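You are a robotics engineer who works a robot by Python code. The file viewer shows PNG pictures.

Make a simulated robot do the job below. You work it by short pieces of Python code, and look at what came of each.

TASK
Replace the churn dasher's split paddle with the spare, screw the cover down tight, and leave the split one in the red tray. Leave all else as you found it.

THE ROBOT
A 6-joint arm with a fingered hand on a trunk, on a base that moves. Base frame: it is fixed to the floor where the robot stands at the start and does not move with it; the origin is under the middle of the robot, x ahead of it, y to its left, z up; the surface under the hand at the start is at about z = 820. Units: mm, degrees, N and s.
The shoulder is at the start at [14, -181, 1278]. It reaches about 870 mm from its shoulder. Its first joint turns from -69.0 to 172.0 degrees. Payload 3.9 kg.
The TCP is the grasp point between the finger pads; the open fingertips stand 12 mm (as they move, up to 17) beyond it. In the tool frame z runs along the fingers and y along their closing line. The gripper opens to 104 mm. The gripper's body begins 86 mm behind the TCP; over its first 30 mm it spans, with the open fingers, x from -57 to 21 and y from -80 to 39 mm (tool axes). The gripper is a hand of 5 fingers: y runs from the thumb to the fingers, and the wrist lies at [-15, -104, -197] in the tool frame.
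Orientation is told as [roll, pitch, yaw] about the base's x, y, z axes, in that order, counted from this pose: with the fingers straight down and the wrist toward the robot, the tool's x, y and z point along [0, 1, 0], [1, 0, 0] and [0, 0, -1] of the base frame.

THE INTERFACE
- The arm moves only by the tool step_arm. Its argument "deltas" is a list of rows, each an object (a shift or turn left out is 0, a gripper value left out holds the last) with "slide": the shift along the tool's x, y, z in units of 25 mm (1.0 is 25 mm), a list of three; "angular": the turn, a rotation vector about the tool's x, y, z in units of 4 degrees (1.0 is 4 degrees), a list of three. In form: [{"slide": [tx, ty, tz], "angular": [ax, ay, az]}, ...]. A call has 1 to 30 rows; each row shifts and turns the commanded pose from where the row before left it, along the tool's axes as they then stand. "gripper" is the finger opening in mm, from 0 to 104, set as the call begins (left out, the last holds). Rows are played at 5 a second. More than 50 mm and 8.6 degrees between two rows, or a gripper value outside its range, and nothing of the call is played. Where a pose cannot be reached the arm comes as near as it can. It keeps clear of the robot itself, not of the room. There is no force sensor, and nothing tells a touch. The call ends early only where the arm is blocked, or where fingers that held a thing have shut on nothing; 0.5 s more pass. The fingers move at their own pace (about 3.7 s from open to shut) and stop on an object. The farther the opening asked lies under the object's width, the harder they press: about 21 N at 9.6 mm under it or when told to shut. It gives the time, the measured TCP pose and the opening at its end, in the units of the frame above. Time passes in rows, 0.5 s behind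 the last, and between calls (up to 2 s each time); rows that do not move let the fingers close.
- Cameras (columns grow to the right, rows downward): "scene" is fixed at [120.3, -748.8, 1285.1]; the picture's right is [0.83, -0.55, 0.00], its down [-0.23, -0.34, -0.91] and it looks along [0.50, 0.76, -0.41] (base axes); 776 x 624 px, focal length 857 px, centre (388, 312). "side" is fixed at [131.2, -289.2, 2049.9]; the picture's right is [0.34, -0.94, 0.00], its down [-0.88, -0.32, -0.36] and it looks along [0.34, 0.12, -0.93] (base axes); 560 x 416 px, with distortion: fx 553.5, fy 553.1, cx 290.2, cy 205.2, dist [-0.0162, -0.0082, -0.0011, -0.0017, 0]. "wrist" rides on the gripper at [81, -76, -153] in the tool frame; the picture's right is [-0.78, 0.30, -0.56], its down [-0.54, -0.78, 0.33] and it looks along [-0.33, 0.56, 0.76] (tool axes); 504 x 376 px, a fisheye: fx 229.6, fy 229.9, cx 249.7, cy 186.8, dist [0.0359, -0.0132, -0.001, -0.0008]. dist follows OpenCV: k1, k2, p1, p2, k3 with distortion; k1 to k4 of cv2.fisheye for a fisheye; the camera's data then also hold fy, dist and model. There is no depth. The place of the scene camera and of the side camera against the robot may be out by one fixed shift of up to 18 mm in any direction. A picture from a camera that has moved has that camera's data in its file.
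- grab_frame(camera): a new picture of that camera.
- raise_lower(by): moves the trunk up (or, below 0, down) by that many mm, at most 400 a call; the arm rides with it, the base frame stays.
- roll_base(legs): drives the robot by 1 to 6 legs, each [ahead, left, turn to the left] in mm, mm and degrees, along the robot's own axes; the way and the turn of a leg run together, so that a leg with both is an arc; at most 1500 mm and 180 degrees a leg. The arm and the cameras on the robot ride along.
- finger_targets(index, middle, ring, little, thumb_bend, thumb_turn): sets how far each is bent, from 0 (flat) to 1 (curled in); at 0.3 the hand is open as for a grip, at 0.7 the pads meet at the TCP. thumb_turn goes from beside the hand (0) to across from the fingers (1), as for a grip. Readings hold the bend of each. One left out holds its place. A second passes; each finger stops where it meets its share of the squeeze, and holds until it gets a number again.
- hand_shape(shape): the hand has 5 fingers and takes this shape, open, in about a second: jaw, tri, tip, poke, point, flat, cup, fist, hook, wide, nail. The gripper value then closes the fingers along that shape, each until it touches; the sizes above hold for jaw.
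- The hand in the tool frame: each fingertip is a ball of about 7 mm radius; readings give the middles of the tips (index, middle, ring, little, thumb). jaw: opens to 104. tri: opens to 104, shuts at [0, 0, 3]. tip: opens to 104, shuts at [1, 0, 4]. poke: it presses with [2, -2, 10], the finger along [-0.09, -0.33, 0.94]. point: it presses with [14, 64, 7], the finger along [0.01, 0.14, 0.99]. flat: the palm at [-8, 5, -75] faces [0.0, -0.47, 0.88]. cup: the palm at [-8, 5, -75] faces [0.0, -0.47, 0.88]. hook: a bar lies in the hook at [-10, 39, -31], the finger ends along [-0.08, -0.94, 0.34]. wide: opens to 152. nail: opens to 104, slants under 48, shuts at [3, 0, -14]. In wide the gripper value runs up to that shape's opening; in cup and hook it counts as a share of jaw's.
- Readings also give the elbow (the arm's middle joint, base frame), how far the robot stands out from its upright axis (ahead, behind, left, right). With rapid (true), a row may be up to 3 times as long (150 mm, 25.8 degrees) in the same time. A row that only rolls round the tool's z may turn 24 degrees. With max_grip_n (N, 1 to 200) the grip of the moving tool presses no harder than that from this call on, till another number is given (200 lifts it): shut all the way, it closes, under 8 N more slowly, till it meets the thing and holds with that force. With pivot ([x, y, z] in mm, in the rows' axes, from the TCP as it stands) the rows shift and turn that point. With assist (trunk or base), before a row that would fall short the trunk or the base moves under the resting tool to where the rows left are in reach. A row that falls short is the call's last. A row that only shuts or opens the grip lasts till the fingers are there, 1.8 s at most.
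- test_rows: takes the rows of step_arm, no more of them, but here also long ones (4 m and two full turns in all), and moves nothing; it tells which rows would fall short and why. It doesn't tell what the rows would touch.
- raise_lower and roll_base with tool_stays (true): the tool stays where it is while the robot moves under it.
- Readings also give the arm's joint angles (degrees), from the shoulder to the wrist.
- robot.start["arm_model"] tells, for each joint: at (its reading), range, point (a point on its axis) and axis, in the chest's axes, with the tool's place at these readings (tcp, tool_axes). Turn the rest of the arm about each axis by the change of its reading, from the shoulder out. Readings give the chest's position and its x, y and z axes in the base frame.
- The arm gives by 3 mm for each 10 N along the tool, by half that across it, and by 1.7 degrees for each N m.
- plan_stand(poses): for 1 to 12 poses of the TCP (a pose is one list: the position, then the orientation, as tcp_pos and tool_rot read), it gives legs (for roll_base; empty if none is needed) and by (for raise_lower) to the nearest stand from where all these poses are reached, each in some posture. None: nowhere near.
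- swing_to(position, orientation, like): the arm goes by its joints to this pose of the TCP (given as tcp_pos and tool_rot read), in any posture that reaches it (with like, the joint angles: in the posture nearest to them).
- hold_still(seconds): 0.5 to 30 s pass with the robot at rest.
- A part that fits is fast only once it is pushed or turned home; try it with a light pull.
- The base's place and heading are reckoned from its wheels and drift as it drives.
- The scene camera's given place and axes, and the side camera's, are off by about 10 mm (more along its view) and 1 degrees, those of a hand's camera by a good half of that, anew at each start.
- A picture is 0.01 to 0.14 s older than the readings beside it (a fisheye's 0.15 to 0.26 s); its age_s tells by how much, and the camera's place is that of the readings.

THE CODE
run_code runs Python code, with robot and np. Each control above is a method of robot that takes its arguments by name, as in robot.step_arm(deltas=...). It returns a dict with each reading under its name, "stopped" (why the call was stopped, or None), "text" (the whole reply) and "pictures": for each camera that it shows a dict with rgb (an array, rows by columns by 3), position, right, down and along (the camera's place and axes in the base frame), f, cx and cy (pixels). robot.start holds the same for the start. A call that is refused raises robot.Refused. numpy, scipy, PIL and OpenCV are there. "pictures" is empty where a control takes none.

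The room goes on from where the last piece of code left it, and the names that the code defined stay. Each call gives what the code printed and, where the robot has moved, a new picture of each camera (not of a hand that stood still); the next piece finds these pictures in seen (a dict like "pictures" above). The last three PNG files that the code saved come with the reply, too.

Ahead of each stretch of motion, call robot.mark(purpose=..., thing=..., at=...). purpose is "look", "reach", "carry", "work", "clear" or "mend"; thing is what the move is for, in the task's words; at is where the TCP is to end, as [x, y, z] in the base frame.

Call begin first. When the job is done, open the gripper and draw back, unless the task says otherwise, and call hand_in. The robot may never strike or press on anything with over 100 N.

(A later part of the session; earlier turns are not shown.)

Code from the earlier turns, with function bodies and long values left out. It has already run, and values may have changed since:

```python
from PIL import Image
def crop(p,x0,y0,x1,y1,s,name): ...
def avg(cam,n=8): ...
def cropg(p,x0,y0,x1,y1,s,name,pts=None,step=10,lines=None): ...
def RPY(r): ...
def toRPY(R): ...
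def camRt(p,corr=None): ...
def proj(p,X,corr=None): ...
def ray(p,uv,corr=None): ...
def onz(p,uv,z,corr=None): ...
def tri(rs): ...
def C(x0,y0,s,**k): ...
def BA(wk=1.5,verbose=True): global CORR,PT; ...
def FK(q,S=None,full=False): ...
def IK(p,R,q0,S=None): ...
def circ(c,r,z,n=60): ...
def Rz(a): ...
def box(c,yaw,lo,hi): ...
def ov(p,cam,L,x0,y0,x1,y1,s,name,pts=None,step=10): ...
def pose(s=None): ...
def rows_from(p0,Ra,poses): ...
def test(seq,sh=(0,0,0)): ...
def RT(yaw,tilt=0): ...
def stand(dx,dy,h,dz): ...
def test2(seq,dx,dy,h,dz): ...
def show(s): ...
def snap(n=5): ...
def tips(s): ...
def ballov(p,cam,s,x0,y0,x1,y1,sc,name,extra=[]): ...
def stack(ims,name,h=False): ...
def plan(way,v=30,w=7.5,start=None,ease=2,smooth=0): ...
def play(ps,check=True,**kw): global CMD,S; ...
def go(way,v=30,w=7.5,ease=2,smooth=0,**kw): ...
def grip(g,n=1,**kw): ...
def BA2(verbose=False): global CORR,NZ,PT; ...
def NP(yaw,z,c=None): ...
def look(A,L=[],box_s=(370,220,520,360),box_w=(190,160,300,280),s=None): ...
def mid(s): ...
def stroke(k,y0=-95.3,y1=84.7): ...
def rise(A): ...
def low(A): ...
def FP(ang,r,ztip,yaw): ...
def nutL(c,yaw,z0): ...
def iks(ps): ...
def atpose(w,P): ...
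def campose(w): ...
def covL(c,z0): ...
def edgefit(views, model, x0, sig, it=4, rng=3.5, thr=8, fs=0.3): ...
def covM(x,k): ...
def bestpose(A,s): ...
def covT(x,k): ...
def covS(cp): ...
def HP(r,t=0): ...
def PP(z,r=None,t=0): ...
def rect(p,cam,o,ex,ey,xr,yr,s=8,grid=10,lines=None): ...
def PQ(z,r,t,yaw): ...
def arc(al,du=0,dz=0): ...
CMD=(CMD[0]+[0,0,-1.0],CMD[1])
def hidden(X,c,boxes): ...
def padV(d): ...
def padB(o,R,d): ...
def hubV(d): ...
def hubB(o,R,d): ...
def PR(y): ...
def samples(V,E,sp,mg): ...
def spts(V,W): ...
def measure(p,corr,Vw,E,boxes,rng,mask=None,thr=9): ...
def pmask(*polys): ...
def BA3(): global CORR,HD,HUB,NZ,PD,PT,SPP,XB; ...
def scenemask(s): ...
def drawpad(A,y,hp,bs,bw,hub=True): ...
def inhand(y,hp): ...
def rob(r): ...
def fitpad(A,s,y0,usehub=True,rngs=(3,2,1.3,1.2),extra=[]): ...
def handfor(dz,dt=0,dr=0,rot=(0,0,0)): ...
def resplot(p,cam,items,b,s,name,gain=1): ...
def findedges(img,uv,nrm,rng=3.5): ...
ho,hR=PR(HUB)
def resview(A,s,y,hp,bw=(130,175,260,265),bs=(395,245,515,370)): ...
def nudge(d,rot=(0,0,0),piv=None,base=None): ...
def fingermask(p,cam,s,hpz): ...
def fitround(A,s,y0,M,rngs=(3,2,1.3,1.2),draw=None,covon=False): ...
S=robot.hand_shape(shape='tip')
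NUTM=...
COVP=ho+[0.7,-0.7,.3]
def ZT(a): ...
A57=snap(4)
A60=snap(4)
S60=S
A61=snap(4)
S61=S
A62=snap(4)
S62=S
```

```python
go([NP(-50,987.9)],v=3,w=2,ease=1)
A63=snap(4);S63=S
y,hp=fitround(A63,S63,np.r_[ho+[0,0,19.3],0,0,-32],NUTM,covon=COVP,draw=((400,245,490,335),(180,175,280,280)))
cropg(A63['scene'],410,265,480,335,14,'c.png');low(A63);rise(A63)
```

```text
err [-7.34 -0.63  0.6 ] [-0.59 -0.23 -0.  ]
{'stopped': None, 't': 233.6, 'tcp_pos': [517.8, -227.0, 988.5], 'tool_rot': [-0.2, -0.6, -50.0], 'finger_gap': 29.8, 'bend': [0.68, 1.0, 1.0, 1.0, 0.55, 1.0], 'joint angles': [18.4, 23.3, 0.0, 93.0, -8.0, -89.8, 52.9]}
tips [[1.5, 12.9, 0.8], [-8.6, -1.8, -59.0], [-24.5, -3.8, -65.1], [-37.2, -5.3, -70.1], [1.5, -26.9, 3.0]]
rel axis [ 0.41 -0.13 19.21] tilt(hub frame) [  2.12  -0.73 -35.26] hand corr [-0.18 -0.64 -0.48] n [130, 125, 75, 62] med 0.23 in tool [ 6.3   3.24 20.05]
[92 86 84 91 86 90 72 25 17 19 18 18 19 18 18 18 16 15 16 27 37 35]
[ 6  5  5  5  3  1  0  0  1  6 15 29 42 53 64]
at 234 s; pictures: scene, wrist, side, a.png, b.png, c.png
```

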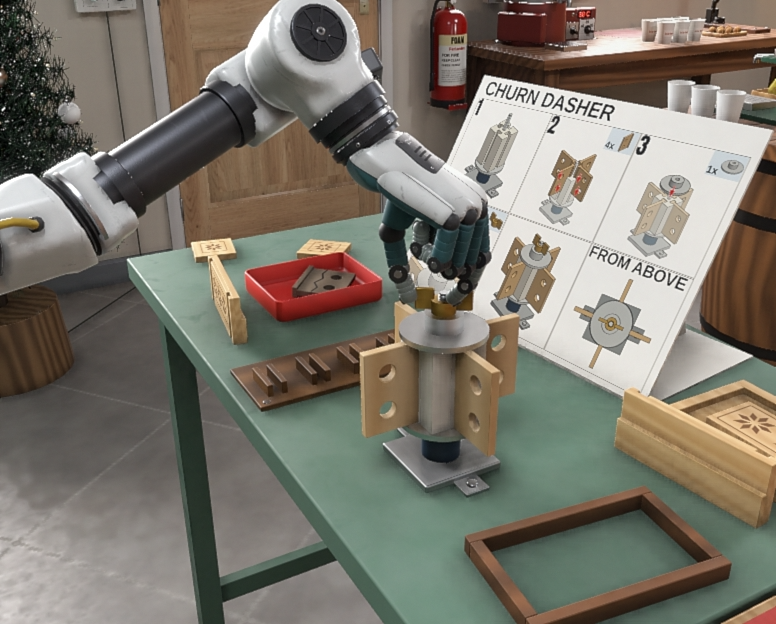

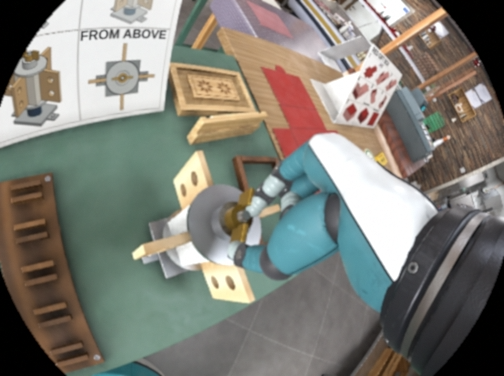

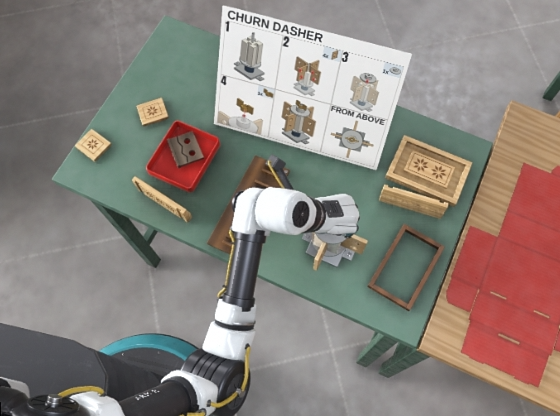

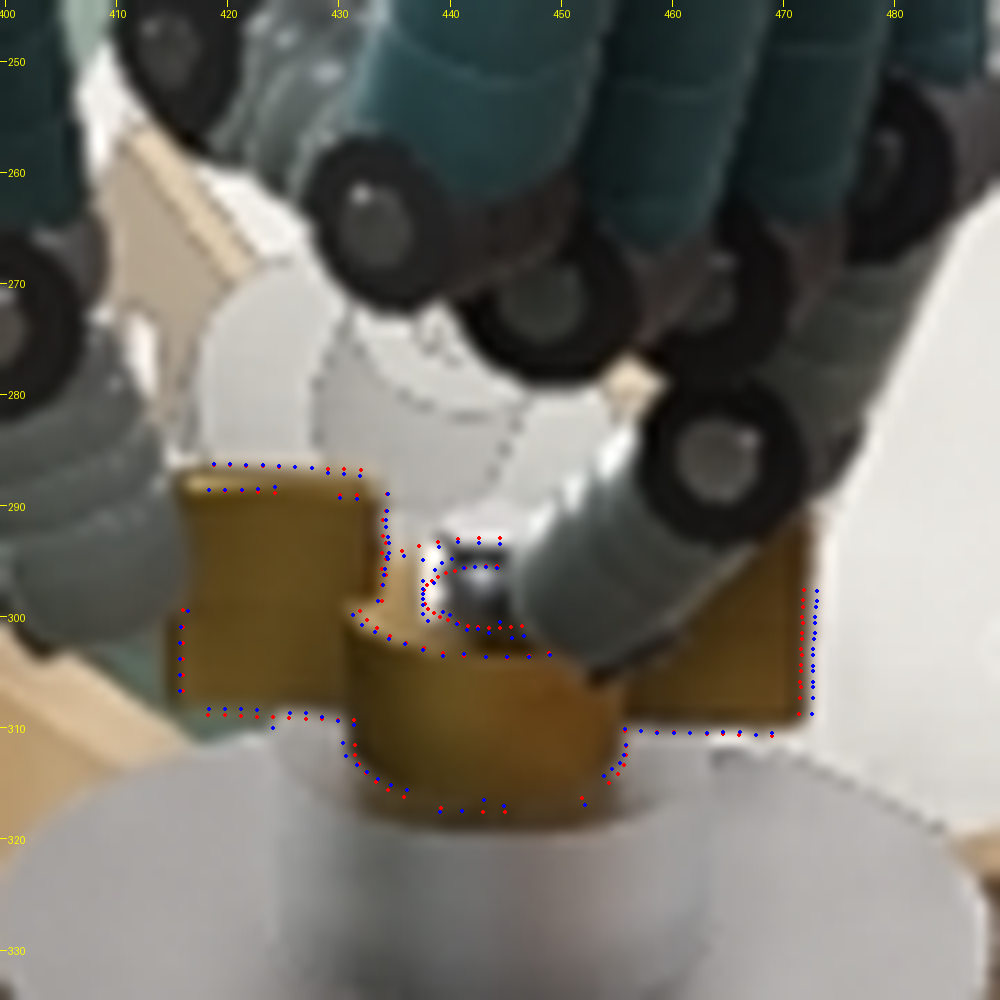

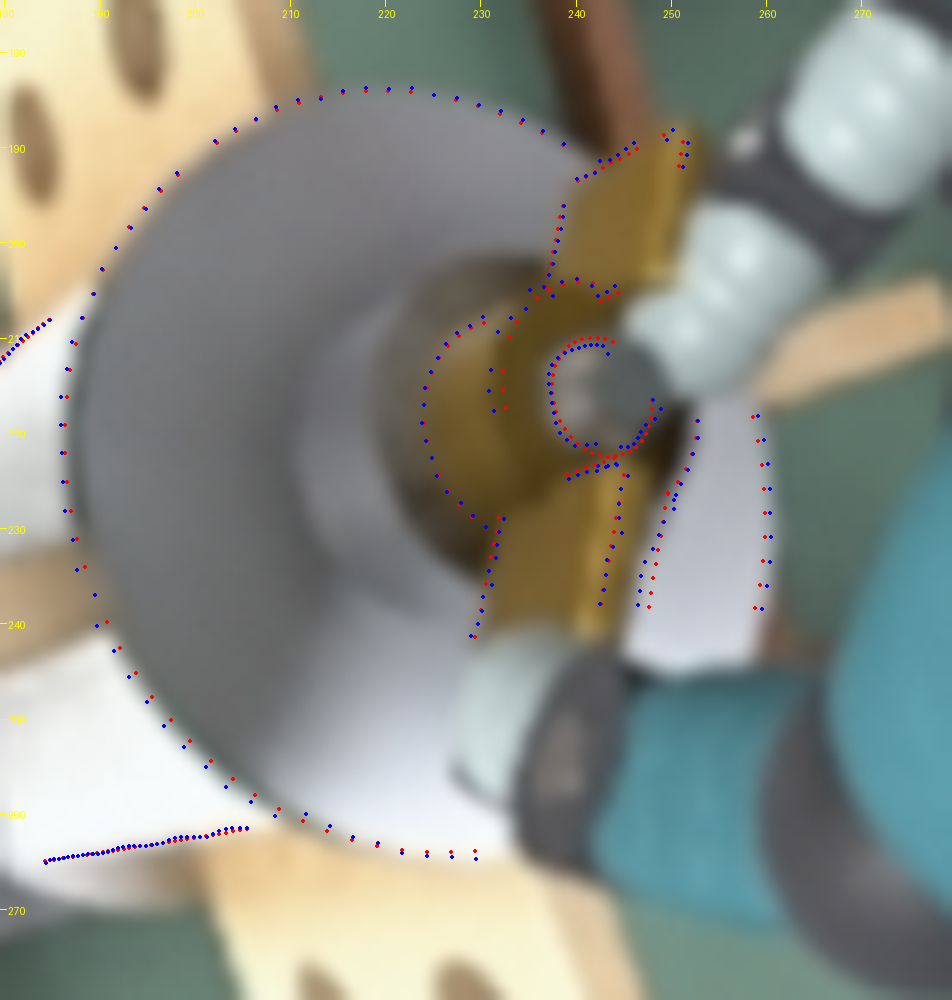

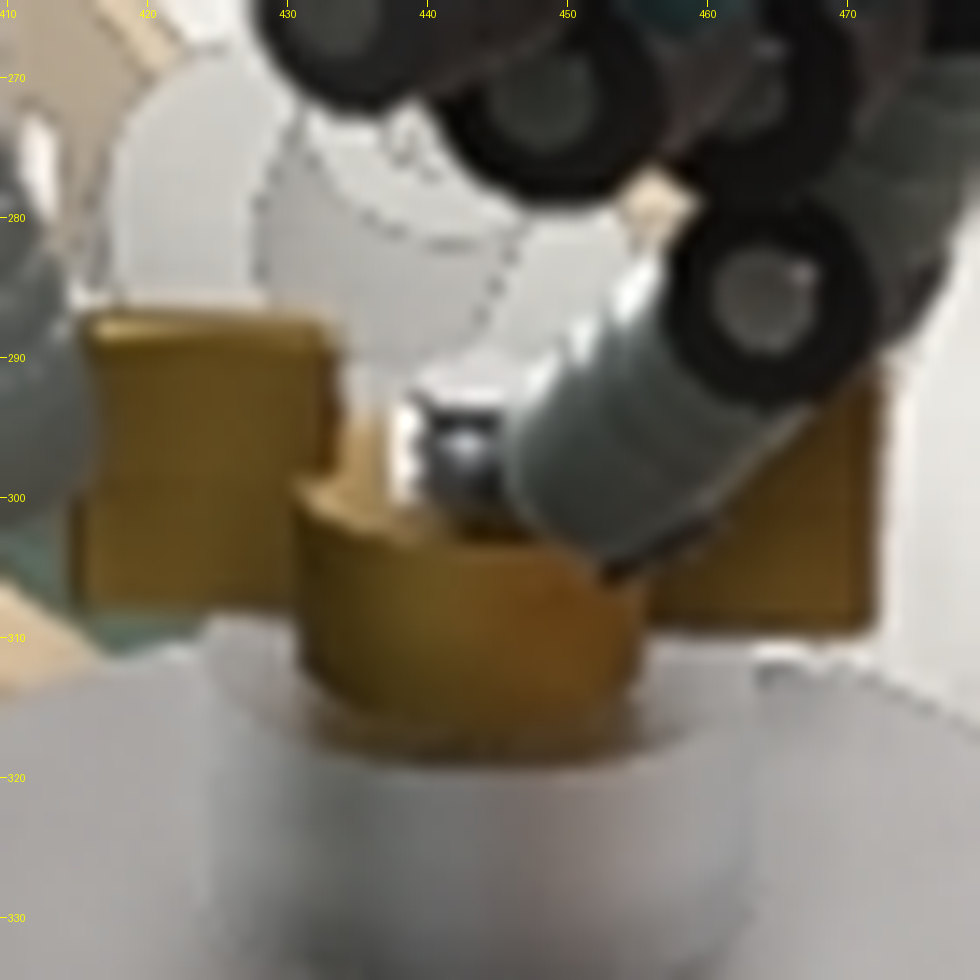

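```python
names=[n for n in ['A0','A1','A2','A3','A4','A5','A6'] if n in globals()];print(names)
ims=[cropg(globals()[n]['scene'],415,270,475,325,8,None) for n in names[:4]]
stack([stack(ims[:2],'t1.png',True) or Image.open('t1.png').copy(),stack([ims[-1],cropg(A57['scene'],415,270,475,325,8,None)],'t2.png',True) or Image.open('t2.png').copy()],'a.png')
def edge(A,x0,x1,r0,r1,ch=2):
    im=A['scene']['rgb'].astype(float)[r0:r1,x0:x1,ch];return np.round(im.T).astype(int)
for n in names+['A56','A57']:
    print(n);print(edge(globals()[n],432,437,274,286)[::2]);print(edge(globals()[n],451,456,287,299)[::2])
```

```text
['A0', 'A1', 'A2', 'A3', 'A4', 'A5', 'A6']
A0
[[73 75 70 67 58 47 49 50 46 42 37 35]
 [62 55 62 67 66 63 57 53 49 44 41 37]
 [53 69 69 69 65 63 59 57 53 49 43 39]]
[[71 71 48 36 28 28 27 28 30 30 29 30]
 [65 66 68 68 73 73 49 28 29 31 31 30]
 [66 69 70 70 69 71 66 33 27 30 29 28]]
A1
[[200 184 145 152 161 188 143 103 176 182  88  30]
 [200 200 203 200 187 159 178 177 107 159 189 110]
 [197 199 202 200 200 192 143 162 182 130 108  97]]
[[195 195 195 191 184 160  99 150 168  83  26  29]
 [195 195 192 189 185 188 179 102 121 168 102  33]
 [194 195 193 190 176 147 136 176 146 103 165 131]]
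A2
[[200 185 146 152 161 188 141 100 172 181  87  30]
 [200 201 203 200 188 160 176 175 103 150 188 112]
 [198 199 202 200 201 193 145 163 179 127 104  94]]
[[196 196 194 192 195 160  96 148 167  83  26  28]
 [197 196 193 190 185 188 179 102 120 169 105  34]
 [195 196 193 191 175 147 138 180 153 106 167 135]]
A3
[[195 180 143 148 157 186 137 100 168 178  81  25]
 [195 196 197 193 181 153 169 169  95 139 176  99]
 [192 194 196 193 193 185 139 155 166 113  81  66]]
[[185 185 182 180 185 159  90 138 160  75  22  26]
 [185 184 178 173 167 173 173  94 110 158  94  28]
 [183 184 179 176 161 133 127 171 140  92 156 123]]
A4
[[ 18  51 125 152 159 170 137  59  72  87  32   9]
 [ 33 118 212 201 181 154 160 143  61  72 113  55]
 [ 40  82 107 144 170 193 157 171 164 113  50  38]]
[[190 190 189 184 177 156  89 138 152  64  15  23]
 [191 189 182 176 171 176 167  86 110 153  79  19]
 [188 188 181 179 165 141 144 175 111 110 161 113]]
A5
[[200 185 147 157 164 167 169 166 166 164 164 162]
 [200 201 203 200 191 167 169 170 170 167 168 167]
 [198 199 203 201 202 195 156 168 174 173 173 170]]
[[145 131 134 131 119 117 114  86  67  53  54  52]
 [ 48   8  31  34  33  32  32  30  29  19  17  23]
 [ 75  35  28  32  32  30  29  28  30  30  11   7]]
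A6
[[103 106  99  99 148 101  53 125 135  54  16  27]
 [200 198 185 167 163 169 142  59 106 160  92  27]
 [195 198 202 198 194 183 161 163 108  85  80  20]]
[[196 195 192 186 177 108 117 176 125  41  21  26]
 [200 198 195 189 185 184 144  95 171 163  67  20]
 [147 170 188 199 175 160 168 146  82 137 176  96]]
A56
[[201 186 148 156 164 175 120  54  37  25   7  10]
 [203 203 205 202 191 164 175 150  75  65  43  12]
 [199 201 203 202 202 193 150 172 167  86  27  15]]
[[196 196 196 190 158  83  62 108  59  13  13  20]
 [196 197 196 194 189 164 107  53 102  73  23  15]
 [196 197 193 189 173 155 159 116  53  84  86  34]]
A57
[[203 184 146 153 161 170 109  50 105 103  35  15]
 [203 202 203 200 189 163 171 137  62 107 134  58]
 [198 200 204 201 202 193 149 166 151  70  62  39]]
[[196 196 193 188 179 120  99 156 104  31  21  28]
 [197 197 195 191 187 182 137  77 142 122  43  20]
 [195 197 193 188 172 152 162 136  73 119 137  60]]
at 234 s; pictures: t1.png, t2.png, a.png
```

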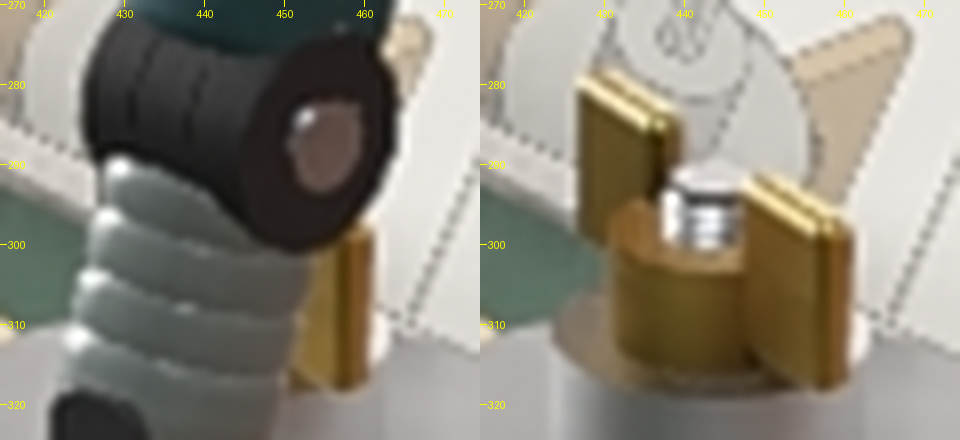

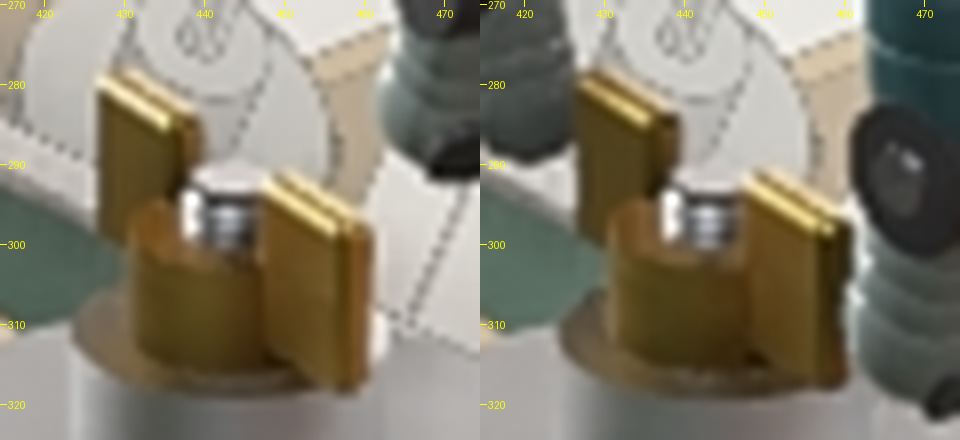

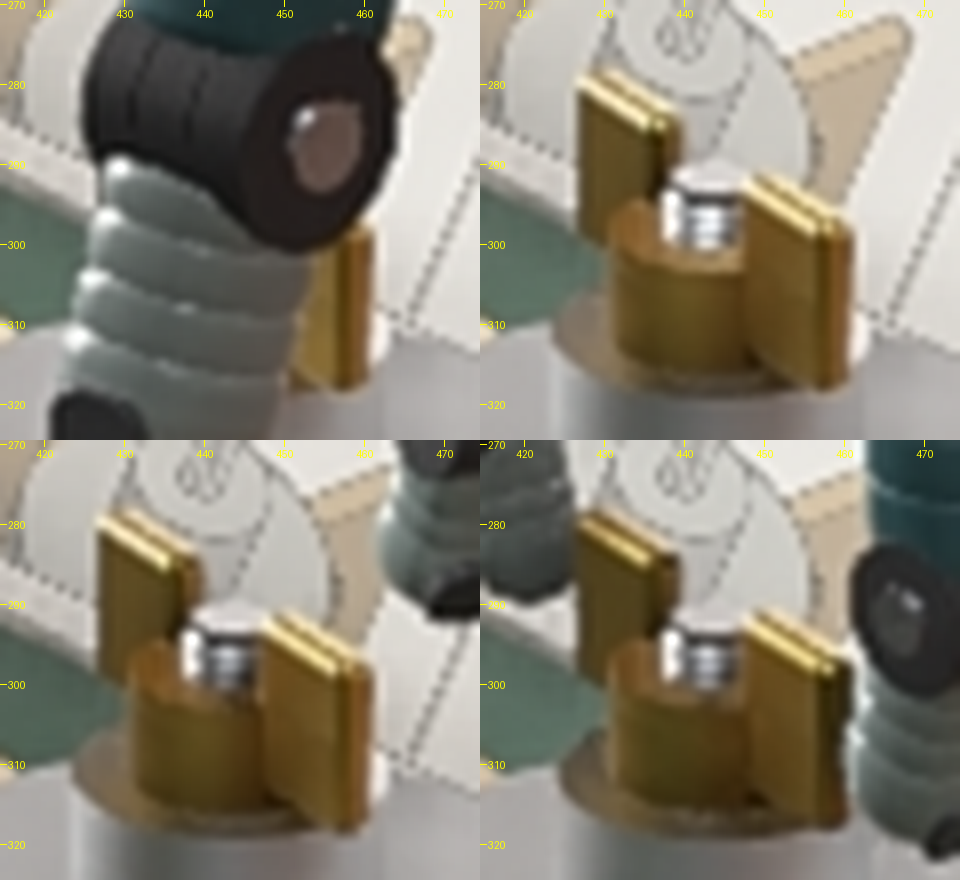

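```python
robot.mark(purpose='mend',thing='wing nut',at=list(np.round(NP(-2,986.8)[0],1)))
p1=CMD[0]+np.array([-7.3,-0.7,0])+CMD[1]@np.array([-1.5,0,0]);R1=CMD[1]
play([((CMD[0]+p1)/2,R1),(p1,R1),(p1,R1),(p1,R1),(p1,R1)],gripper=58)
A64=snap(4);S64=S
y,hp=fitround(A64,S64,np.r_[ho+[0,0,19.3],0,0,-35],NUTM,covon=COVP,draw=((400,245,490,335),(180,175,280,280)))
```

```text
err [ 0.11 -0.16 -0.  ] [-0.1  -0.35  0.2 ]
{'stopped': None, 't': 235.9, 'tcp_pos': [516.8, -228.2, 987.9], 'tool_rot': [0.2, -0.3, -49.8], 'finger_gap': 58.9, 'bend': [0.47, 0.93, 0.95, 0.96, 0.48, 1.0], 'joint angles': [17.4, 24.1, 0.0, 94.2, -6.9, -89.9, 53.3]}
tips [[-0.4, 35.5, 4.1], [-8.7, -3.7, -48.1], [-24.9, -7.5, -55.1], [-36.5, -8.1, -62.3], [0.5, -37.2, 2.9]]
rel axis [ 0.15  0.2  19.12] tilt(hub frame) [  0.87   0.31 -34.09] hand corr [-1.21  0.57 -0.46] n [191, 175, 76, 70] med 0.25 in tool [ 8.31  4.11 19.2 ]
at 236 s; pictures: scene, wrist, side, a.png, b.png
```

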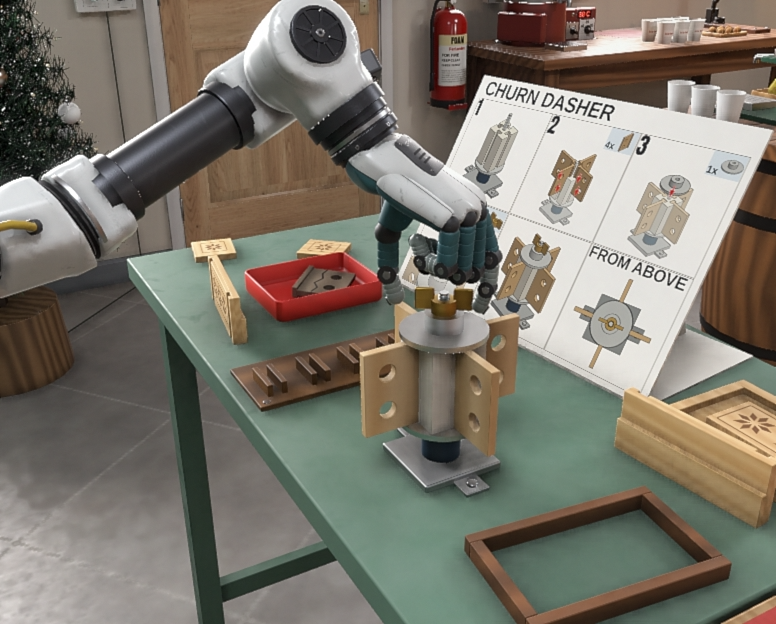

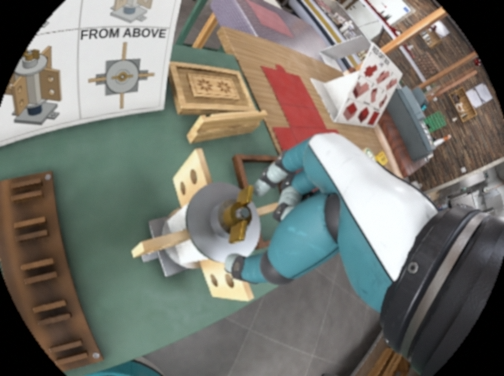

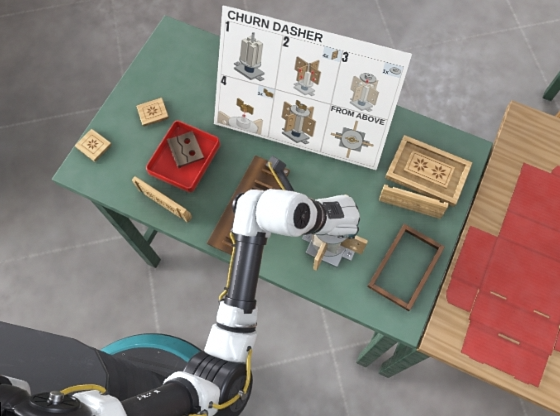

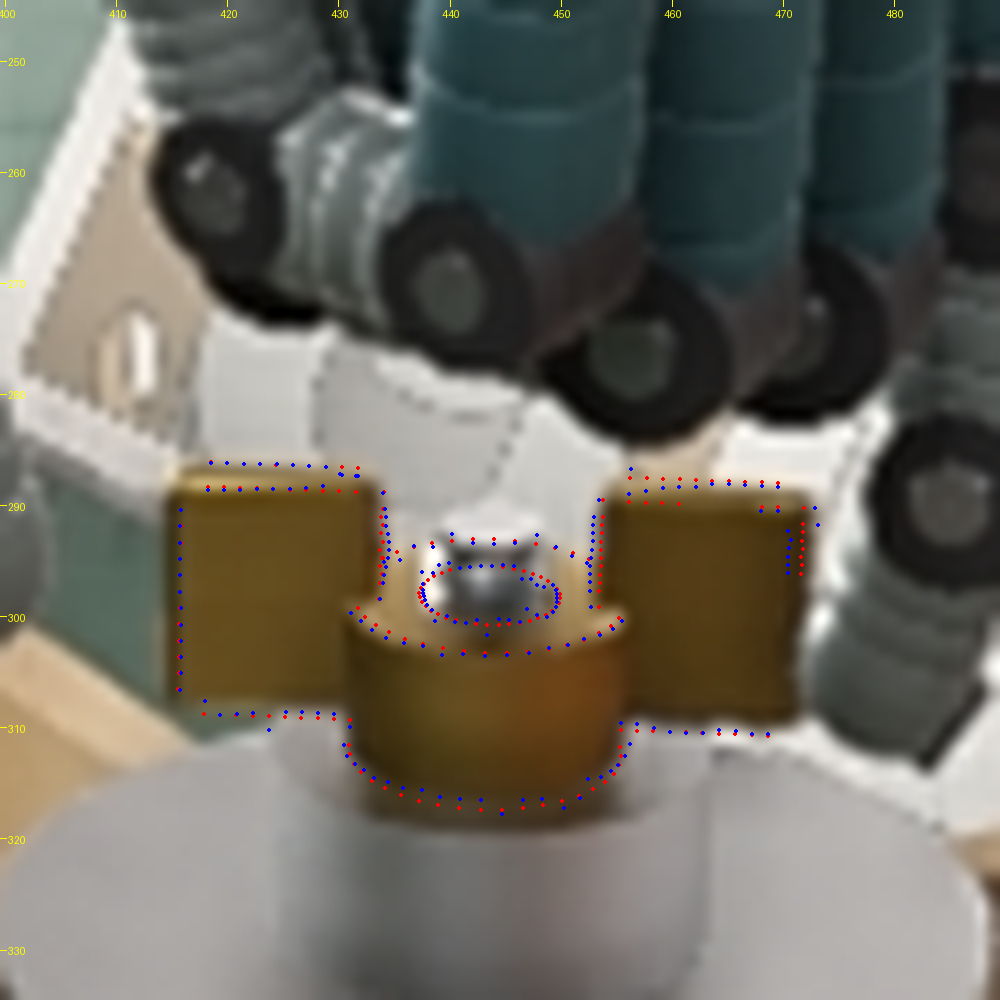

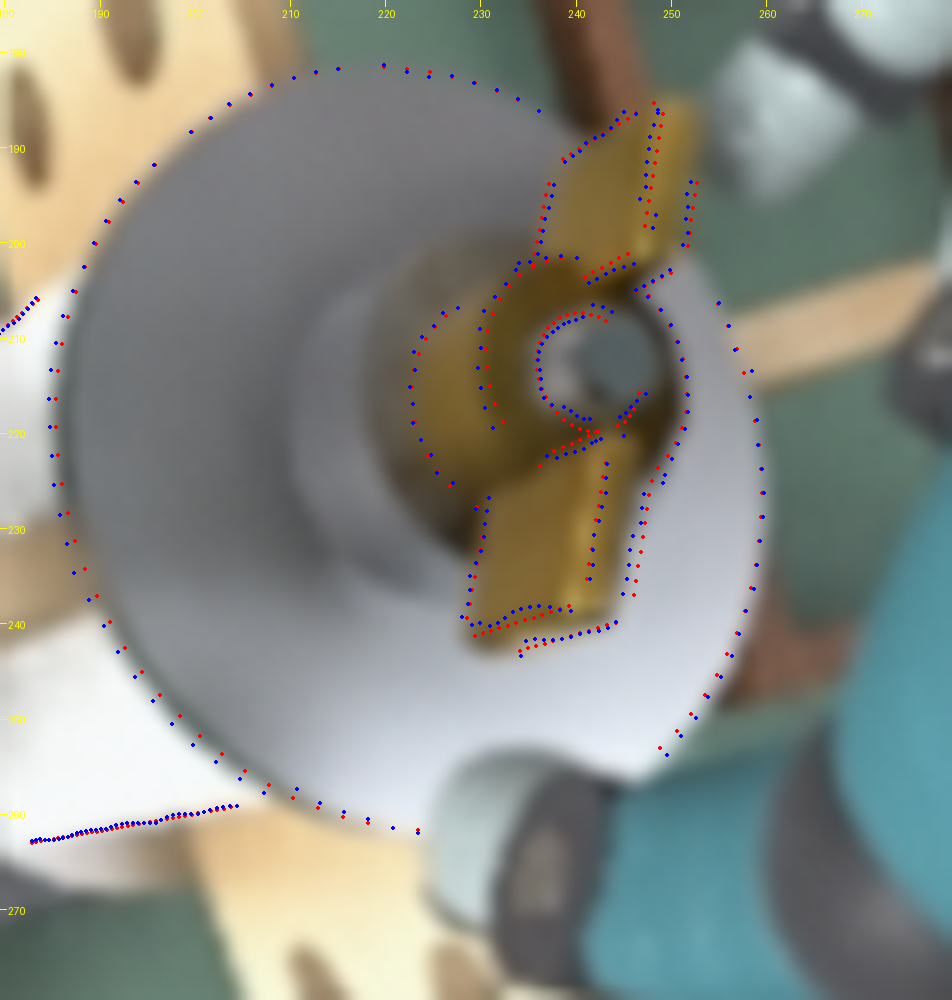

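```python
OFF=np.array([0,-0.6,0.])
go([NP(-49,987.8),NP(-1,986.8)],v=4,w=9,ease=1,smooth=.6) if False else go([NP(-49,987.8),NP(-1,986.8)],v=4,w=8,ease=1,smooth=.6)
grip(27)
A65=snap(4);S65=S
y,hp=fitround(A65,S65,np.r_[ho+[0,0,19.3],0,0,-34],NUTM,covon=COVP,draw=((400,245,490,335),(180,175,280,280)))
```

```text
err [-0.39  0.38 -0.1 ] [-0.1 -0.3  0.2]
{'stopped': None, 't': 238.3, 'tcp_pos': [525.1, -225.7, 986.7], 'tool_rot': [-0.1, -0.3, -0.8], 'finger_gap': 58.9, 'bend': [0.47, 0.93, 0.95, 0.96, 0.48, 1.0], 'joint angles': [10.0, 41.5, 0.0, 98.8, 33.2, -70.3, 14.7]}
tips [[-0.4, 35.5, 4.1], [-8.7, -3.7, -48.1], [-24.9, -7.5, -55.1], [-36.5, -8.1, -62.3], [0.5, -37.2, 2.9]]
err [-0.39  0.48 -0.1 ] [-0.1 -0.3  0.1]
{'stopped': None, 't': 239.7, 'tcp_pos': [525.1, -225.6, 986.7], 'tool_rot': [-0.1, -0.3, -0.9], 'finger_gap': 27.3, 'bend': [0.6, 0.93, 0.95, 0.96, 0.6, 1.0], 'joint angles': [9.9, 41.4, 0.0, 98.8, 33.2, -70.3, 14.8]}
tips [[-0.1, 19.8, 4.1], [-9.0, -4.4, -46.5], [-24.9, -7.5, -55.1], [-36.3, -8.2, -62.0], [0.2, -21.5, 2.8]]
rel axis [ 0.5  -0.16 19.09] tilt(hub frame) [ -0.68  -0.07 -35.4 ] hand corr [ 0.66 -0.55 -1.45] n [130, 166, 46, 62] med 0.28 in tool [ 0.22 -0.89 17.93]
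at 240 s; pictures: scene, wrist, side, a.png, b.png
```

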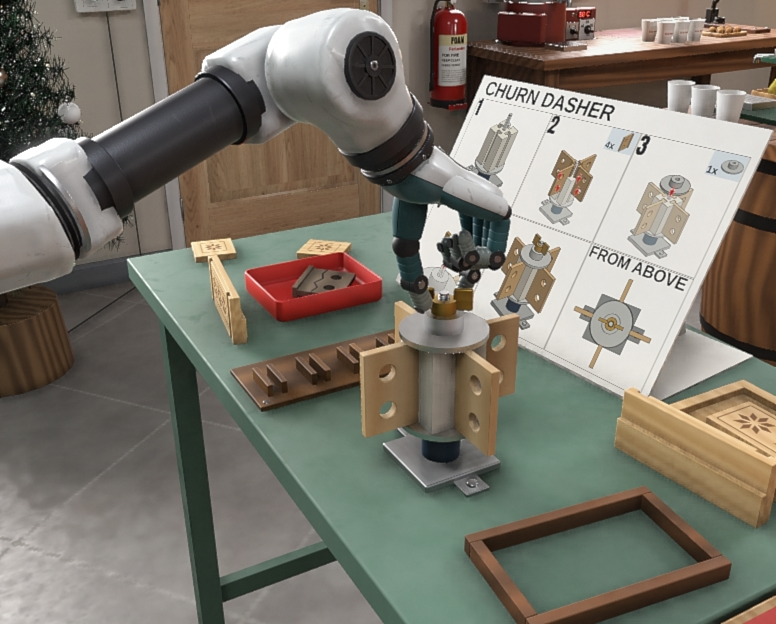

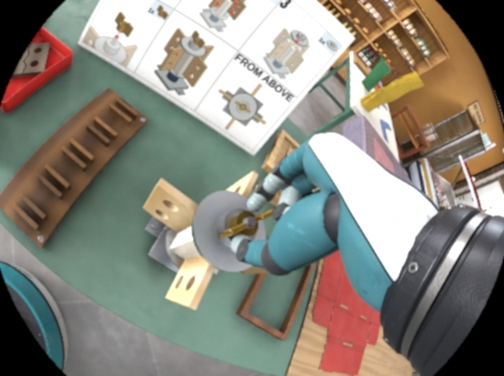

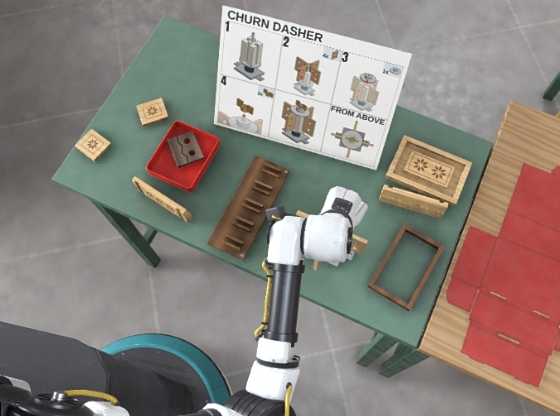

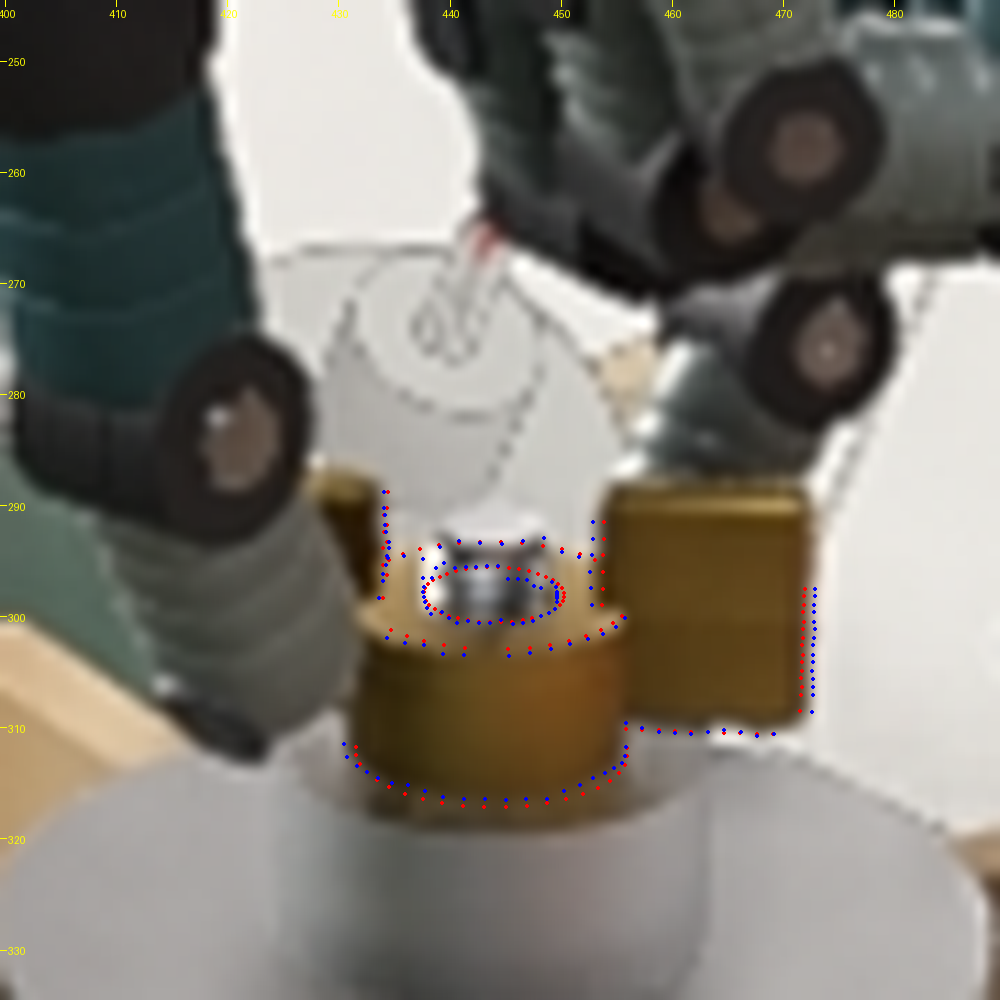

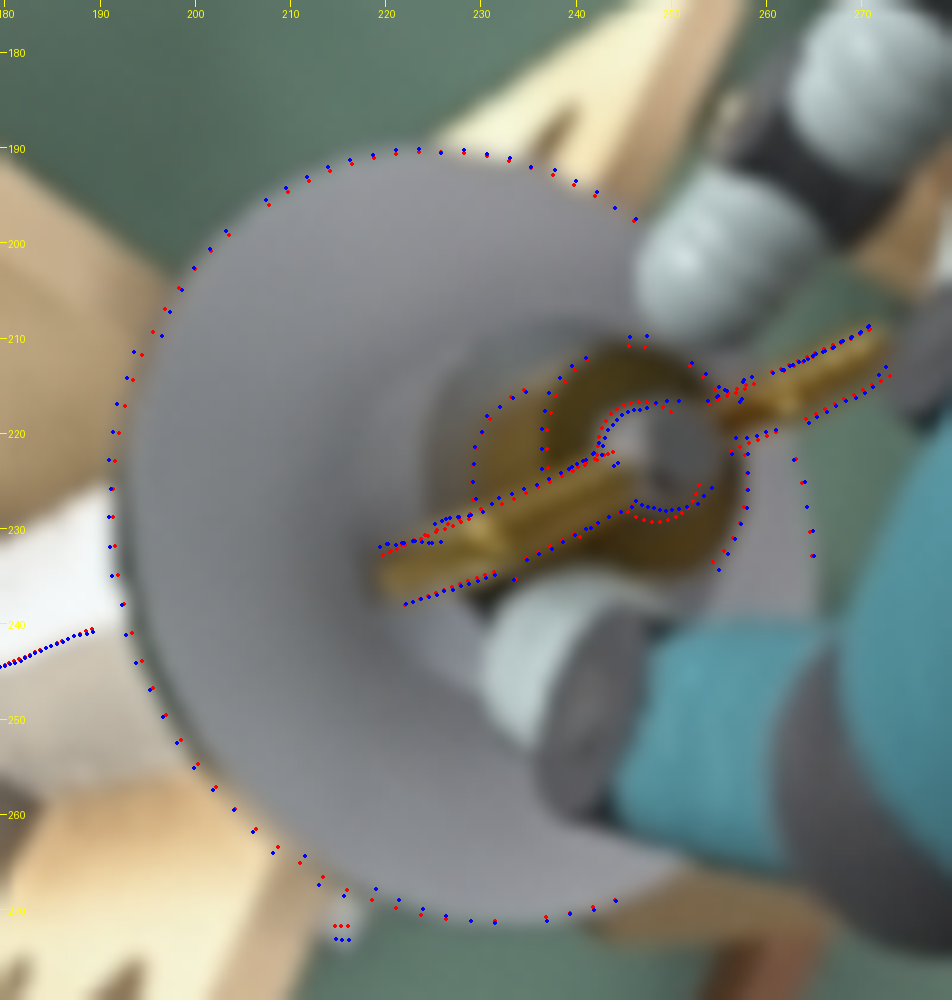

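```python
robot.mark(purpose='work',thing='wing nut',at=list(np.round(NP(-30,986.8)[0],1)))
go([NP(-30,986.8)],v=3,w=3.5,ease=1)
A66=snap(4);S66=S
y,hp=fitround(A66,S66,np.r_[ho+[0,0,19.3],0,0,-42],NUTM,rngs=(4,3,2,1.3,1.2),covon=COVP,draw=((400,245,490,335),(180,175,280,280)))
```

```text
err [-0.51  1.06  0.1 ] [-0.27 -0.07  0.6 ]
{'stopped': None, 't': 242.1, 'tcp_pos': [524.9, -225.3, 986.9], 'tool_rot': [-0.2, -0.2, -29.4], 'finger_gap': 27.3, 'bend': [0.59, 0.93, 0.95, 0.96, 0.59, 1.0], 'joint angles': [14.3, 30.0, 0.0, 97.3, 7.4, -81.5, 38.2]}
tips [[0.8, 19.9, 4.4], [-9.0, -4.4, -46.5], [-24.9, -7.5, -55.1], [-36.3, -8.2, -62.0], [-5.2, -23.1, 2.2]]
rel axis [ 0.21  0.03 19.18] tilt(hub frame) [  1.91   0.28 -35.31] hand corr [ 0.63  0.05 -0.99] n [148, 126, 67, 58] med 0.26 in tool [-1.14 -0.69 17.74]
at 242 s; pictures: scene, wrist, side, a.png, b.png
```

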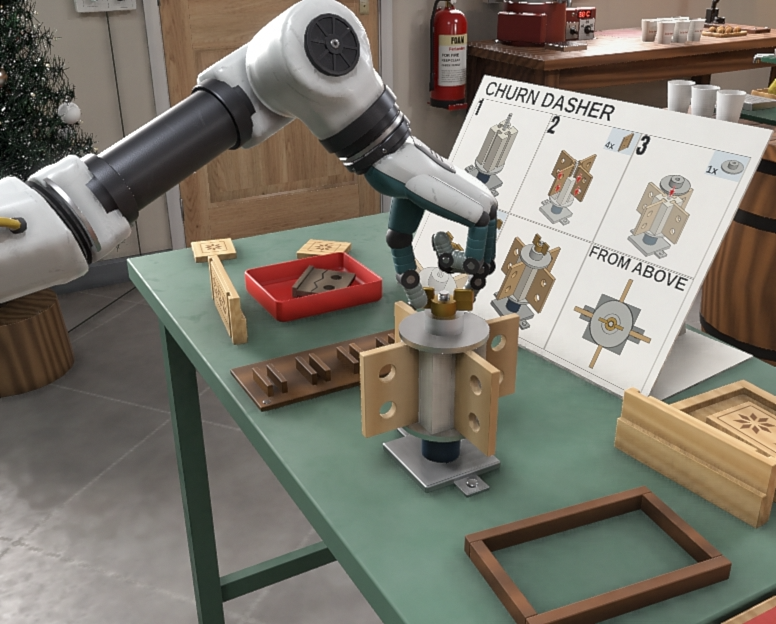

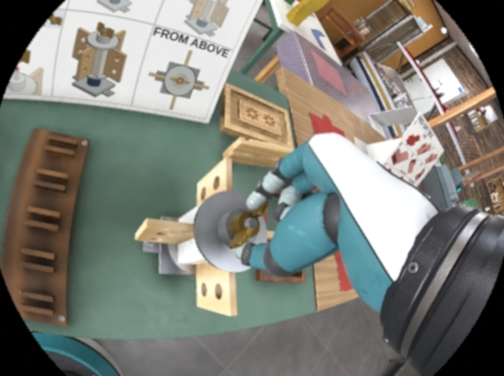

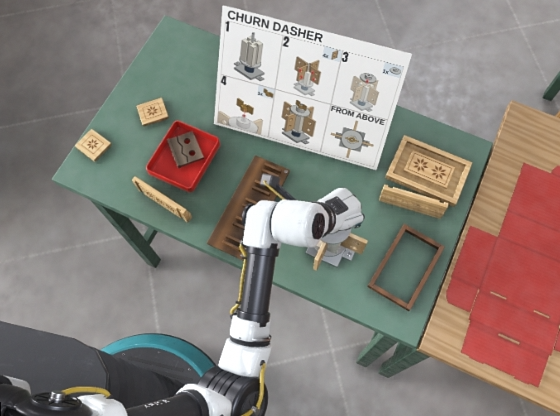

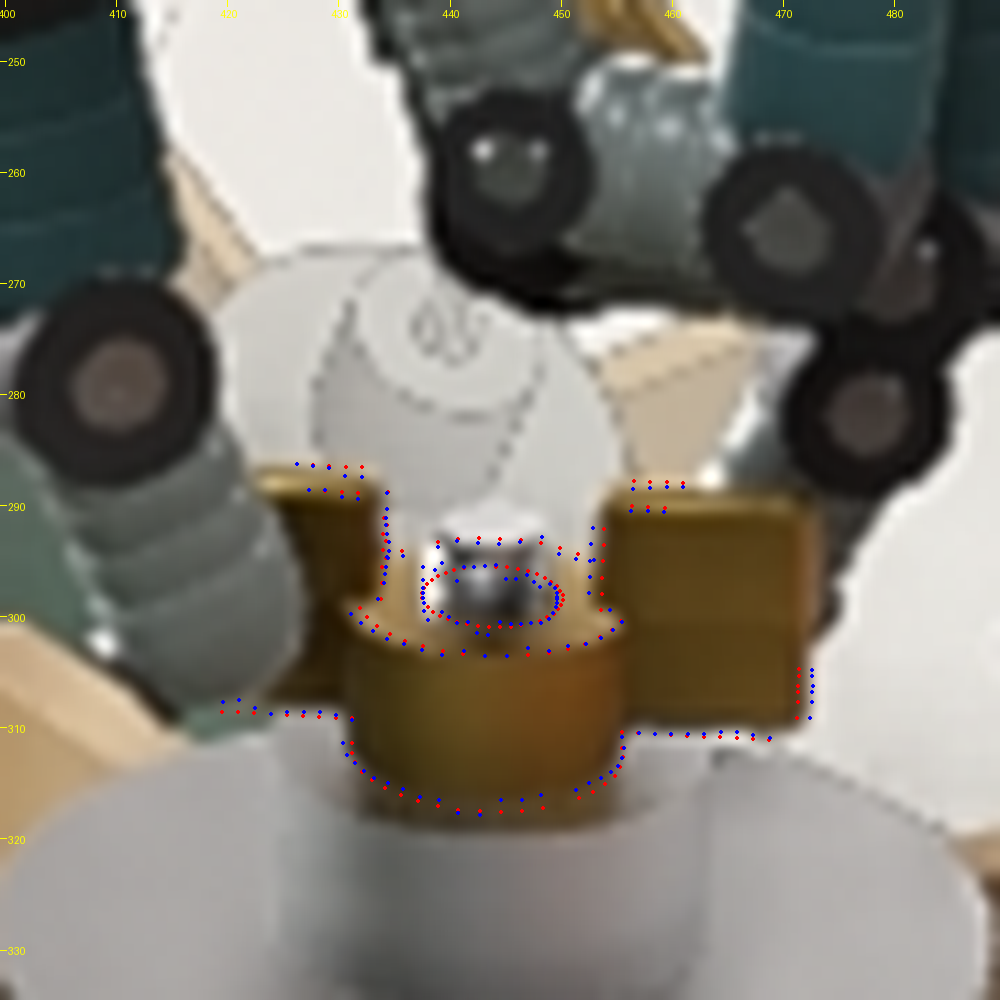

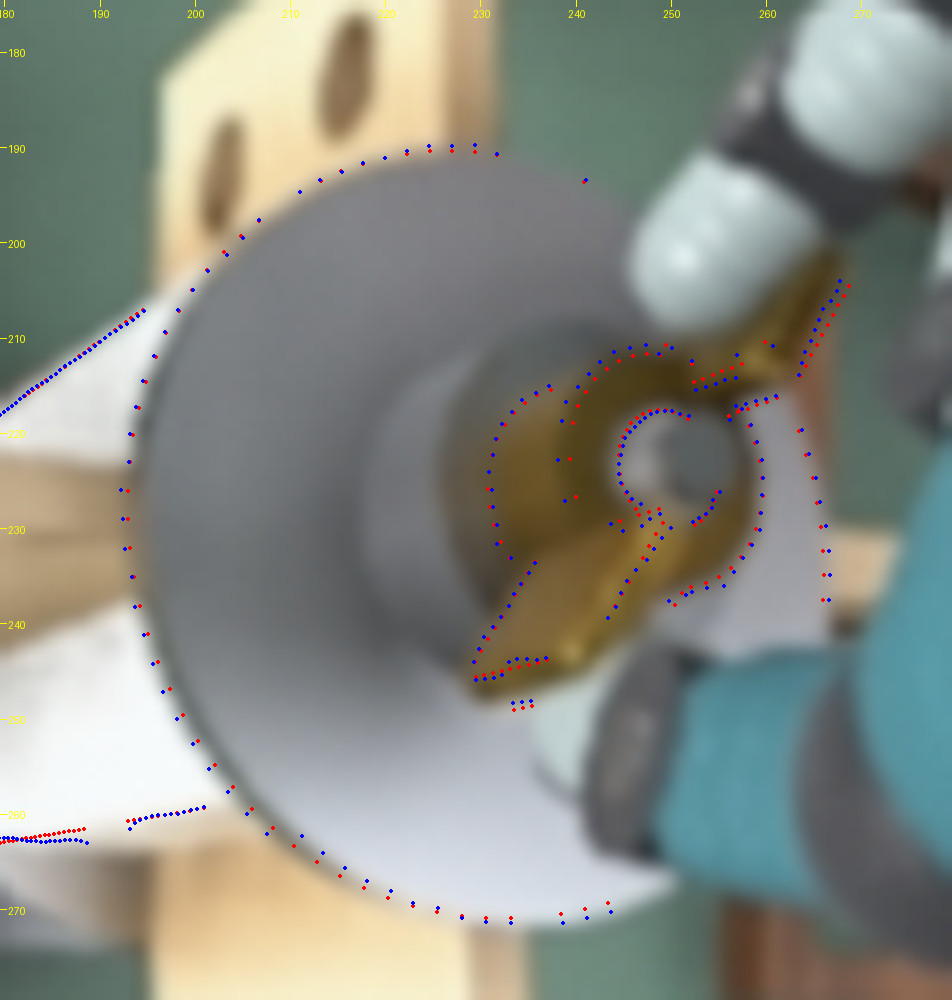

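```python
T=NP(-38,986.8);T=(T[0]+T[1]@np.array([-1.5,0,0]),T[1])
go([T],v=3,w=2,ease=1)
A67=snap(4);S67=S
y,hp=fitround(A67,S67,np.r_[ho+[0,0,19.3],0,0,-38],NUTM,rngs=(4,3,2,1.3,1.2),covon=COVP,draw=((400,245,490,335),(180,175,280,280)))
```

```text
err [ 2.36  2.92 -0.1 ] [-0.14 -0.52  1.3 ]
{'stopped': None, 't': 243.9, 'tcp_pos': [526.8, -224.7, 986.7], 'tool_rot': [0.2, -0.5, -36.7], 'finger_gap': 28.4, 'bend': [0.59, 0.93, 0.95, 0.96, 0.59, 1.0], 'joint angles': [15.5, 27.6, 0.0, 96.0, 1.8, -84.0, 43.7]}
tips [[-0.2, 21.4, 4.4], [-9.0, -4.4, -46.5], [-24.9, -7.5, -55.1], [-36.3, -8.2, -62.0], [-2.4, -23.1, 3.3]]
rel axis [-0.52  0.33 19.3 ] tilt(hub frame) [  3.02   3.32 -38.18] hand corr [-1.08 -0.27 -0.65] n [145, 81, 76, 57] med 0.25 in tool [-0.62 -1.17 17.88]
at 244 s; pictures: scene, wrist, side, a.png, b.png
```

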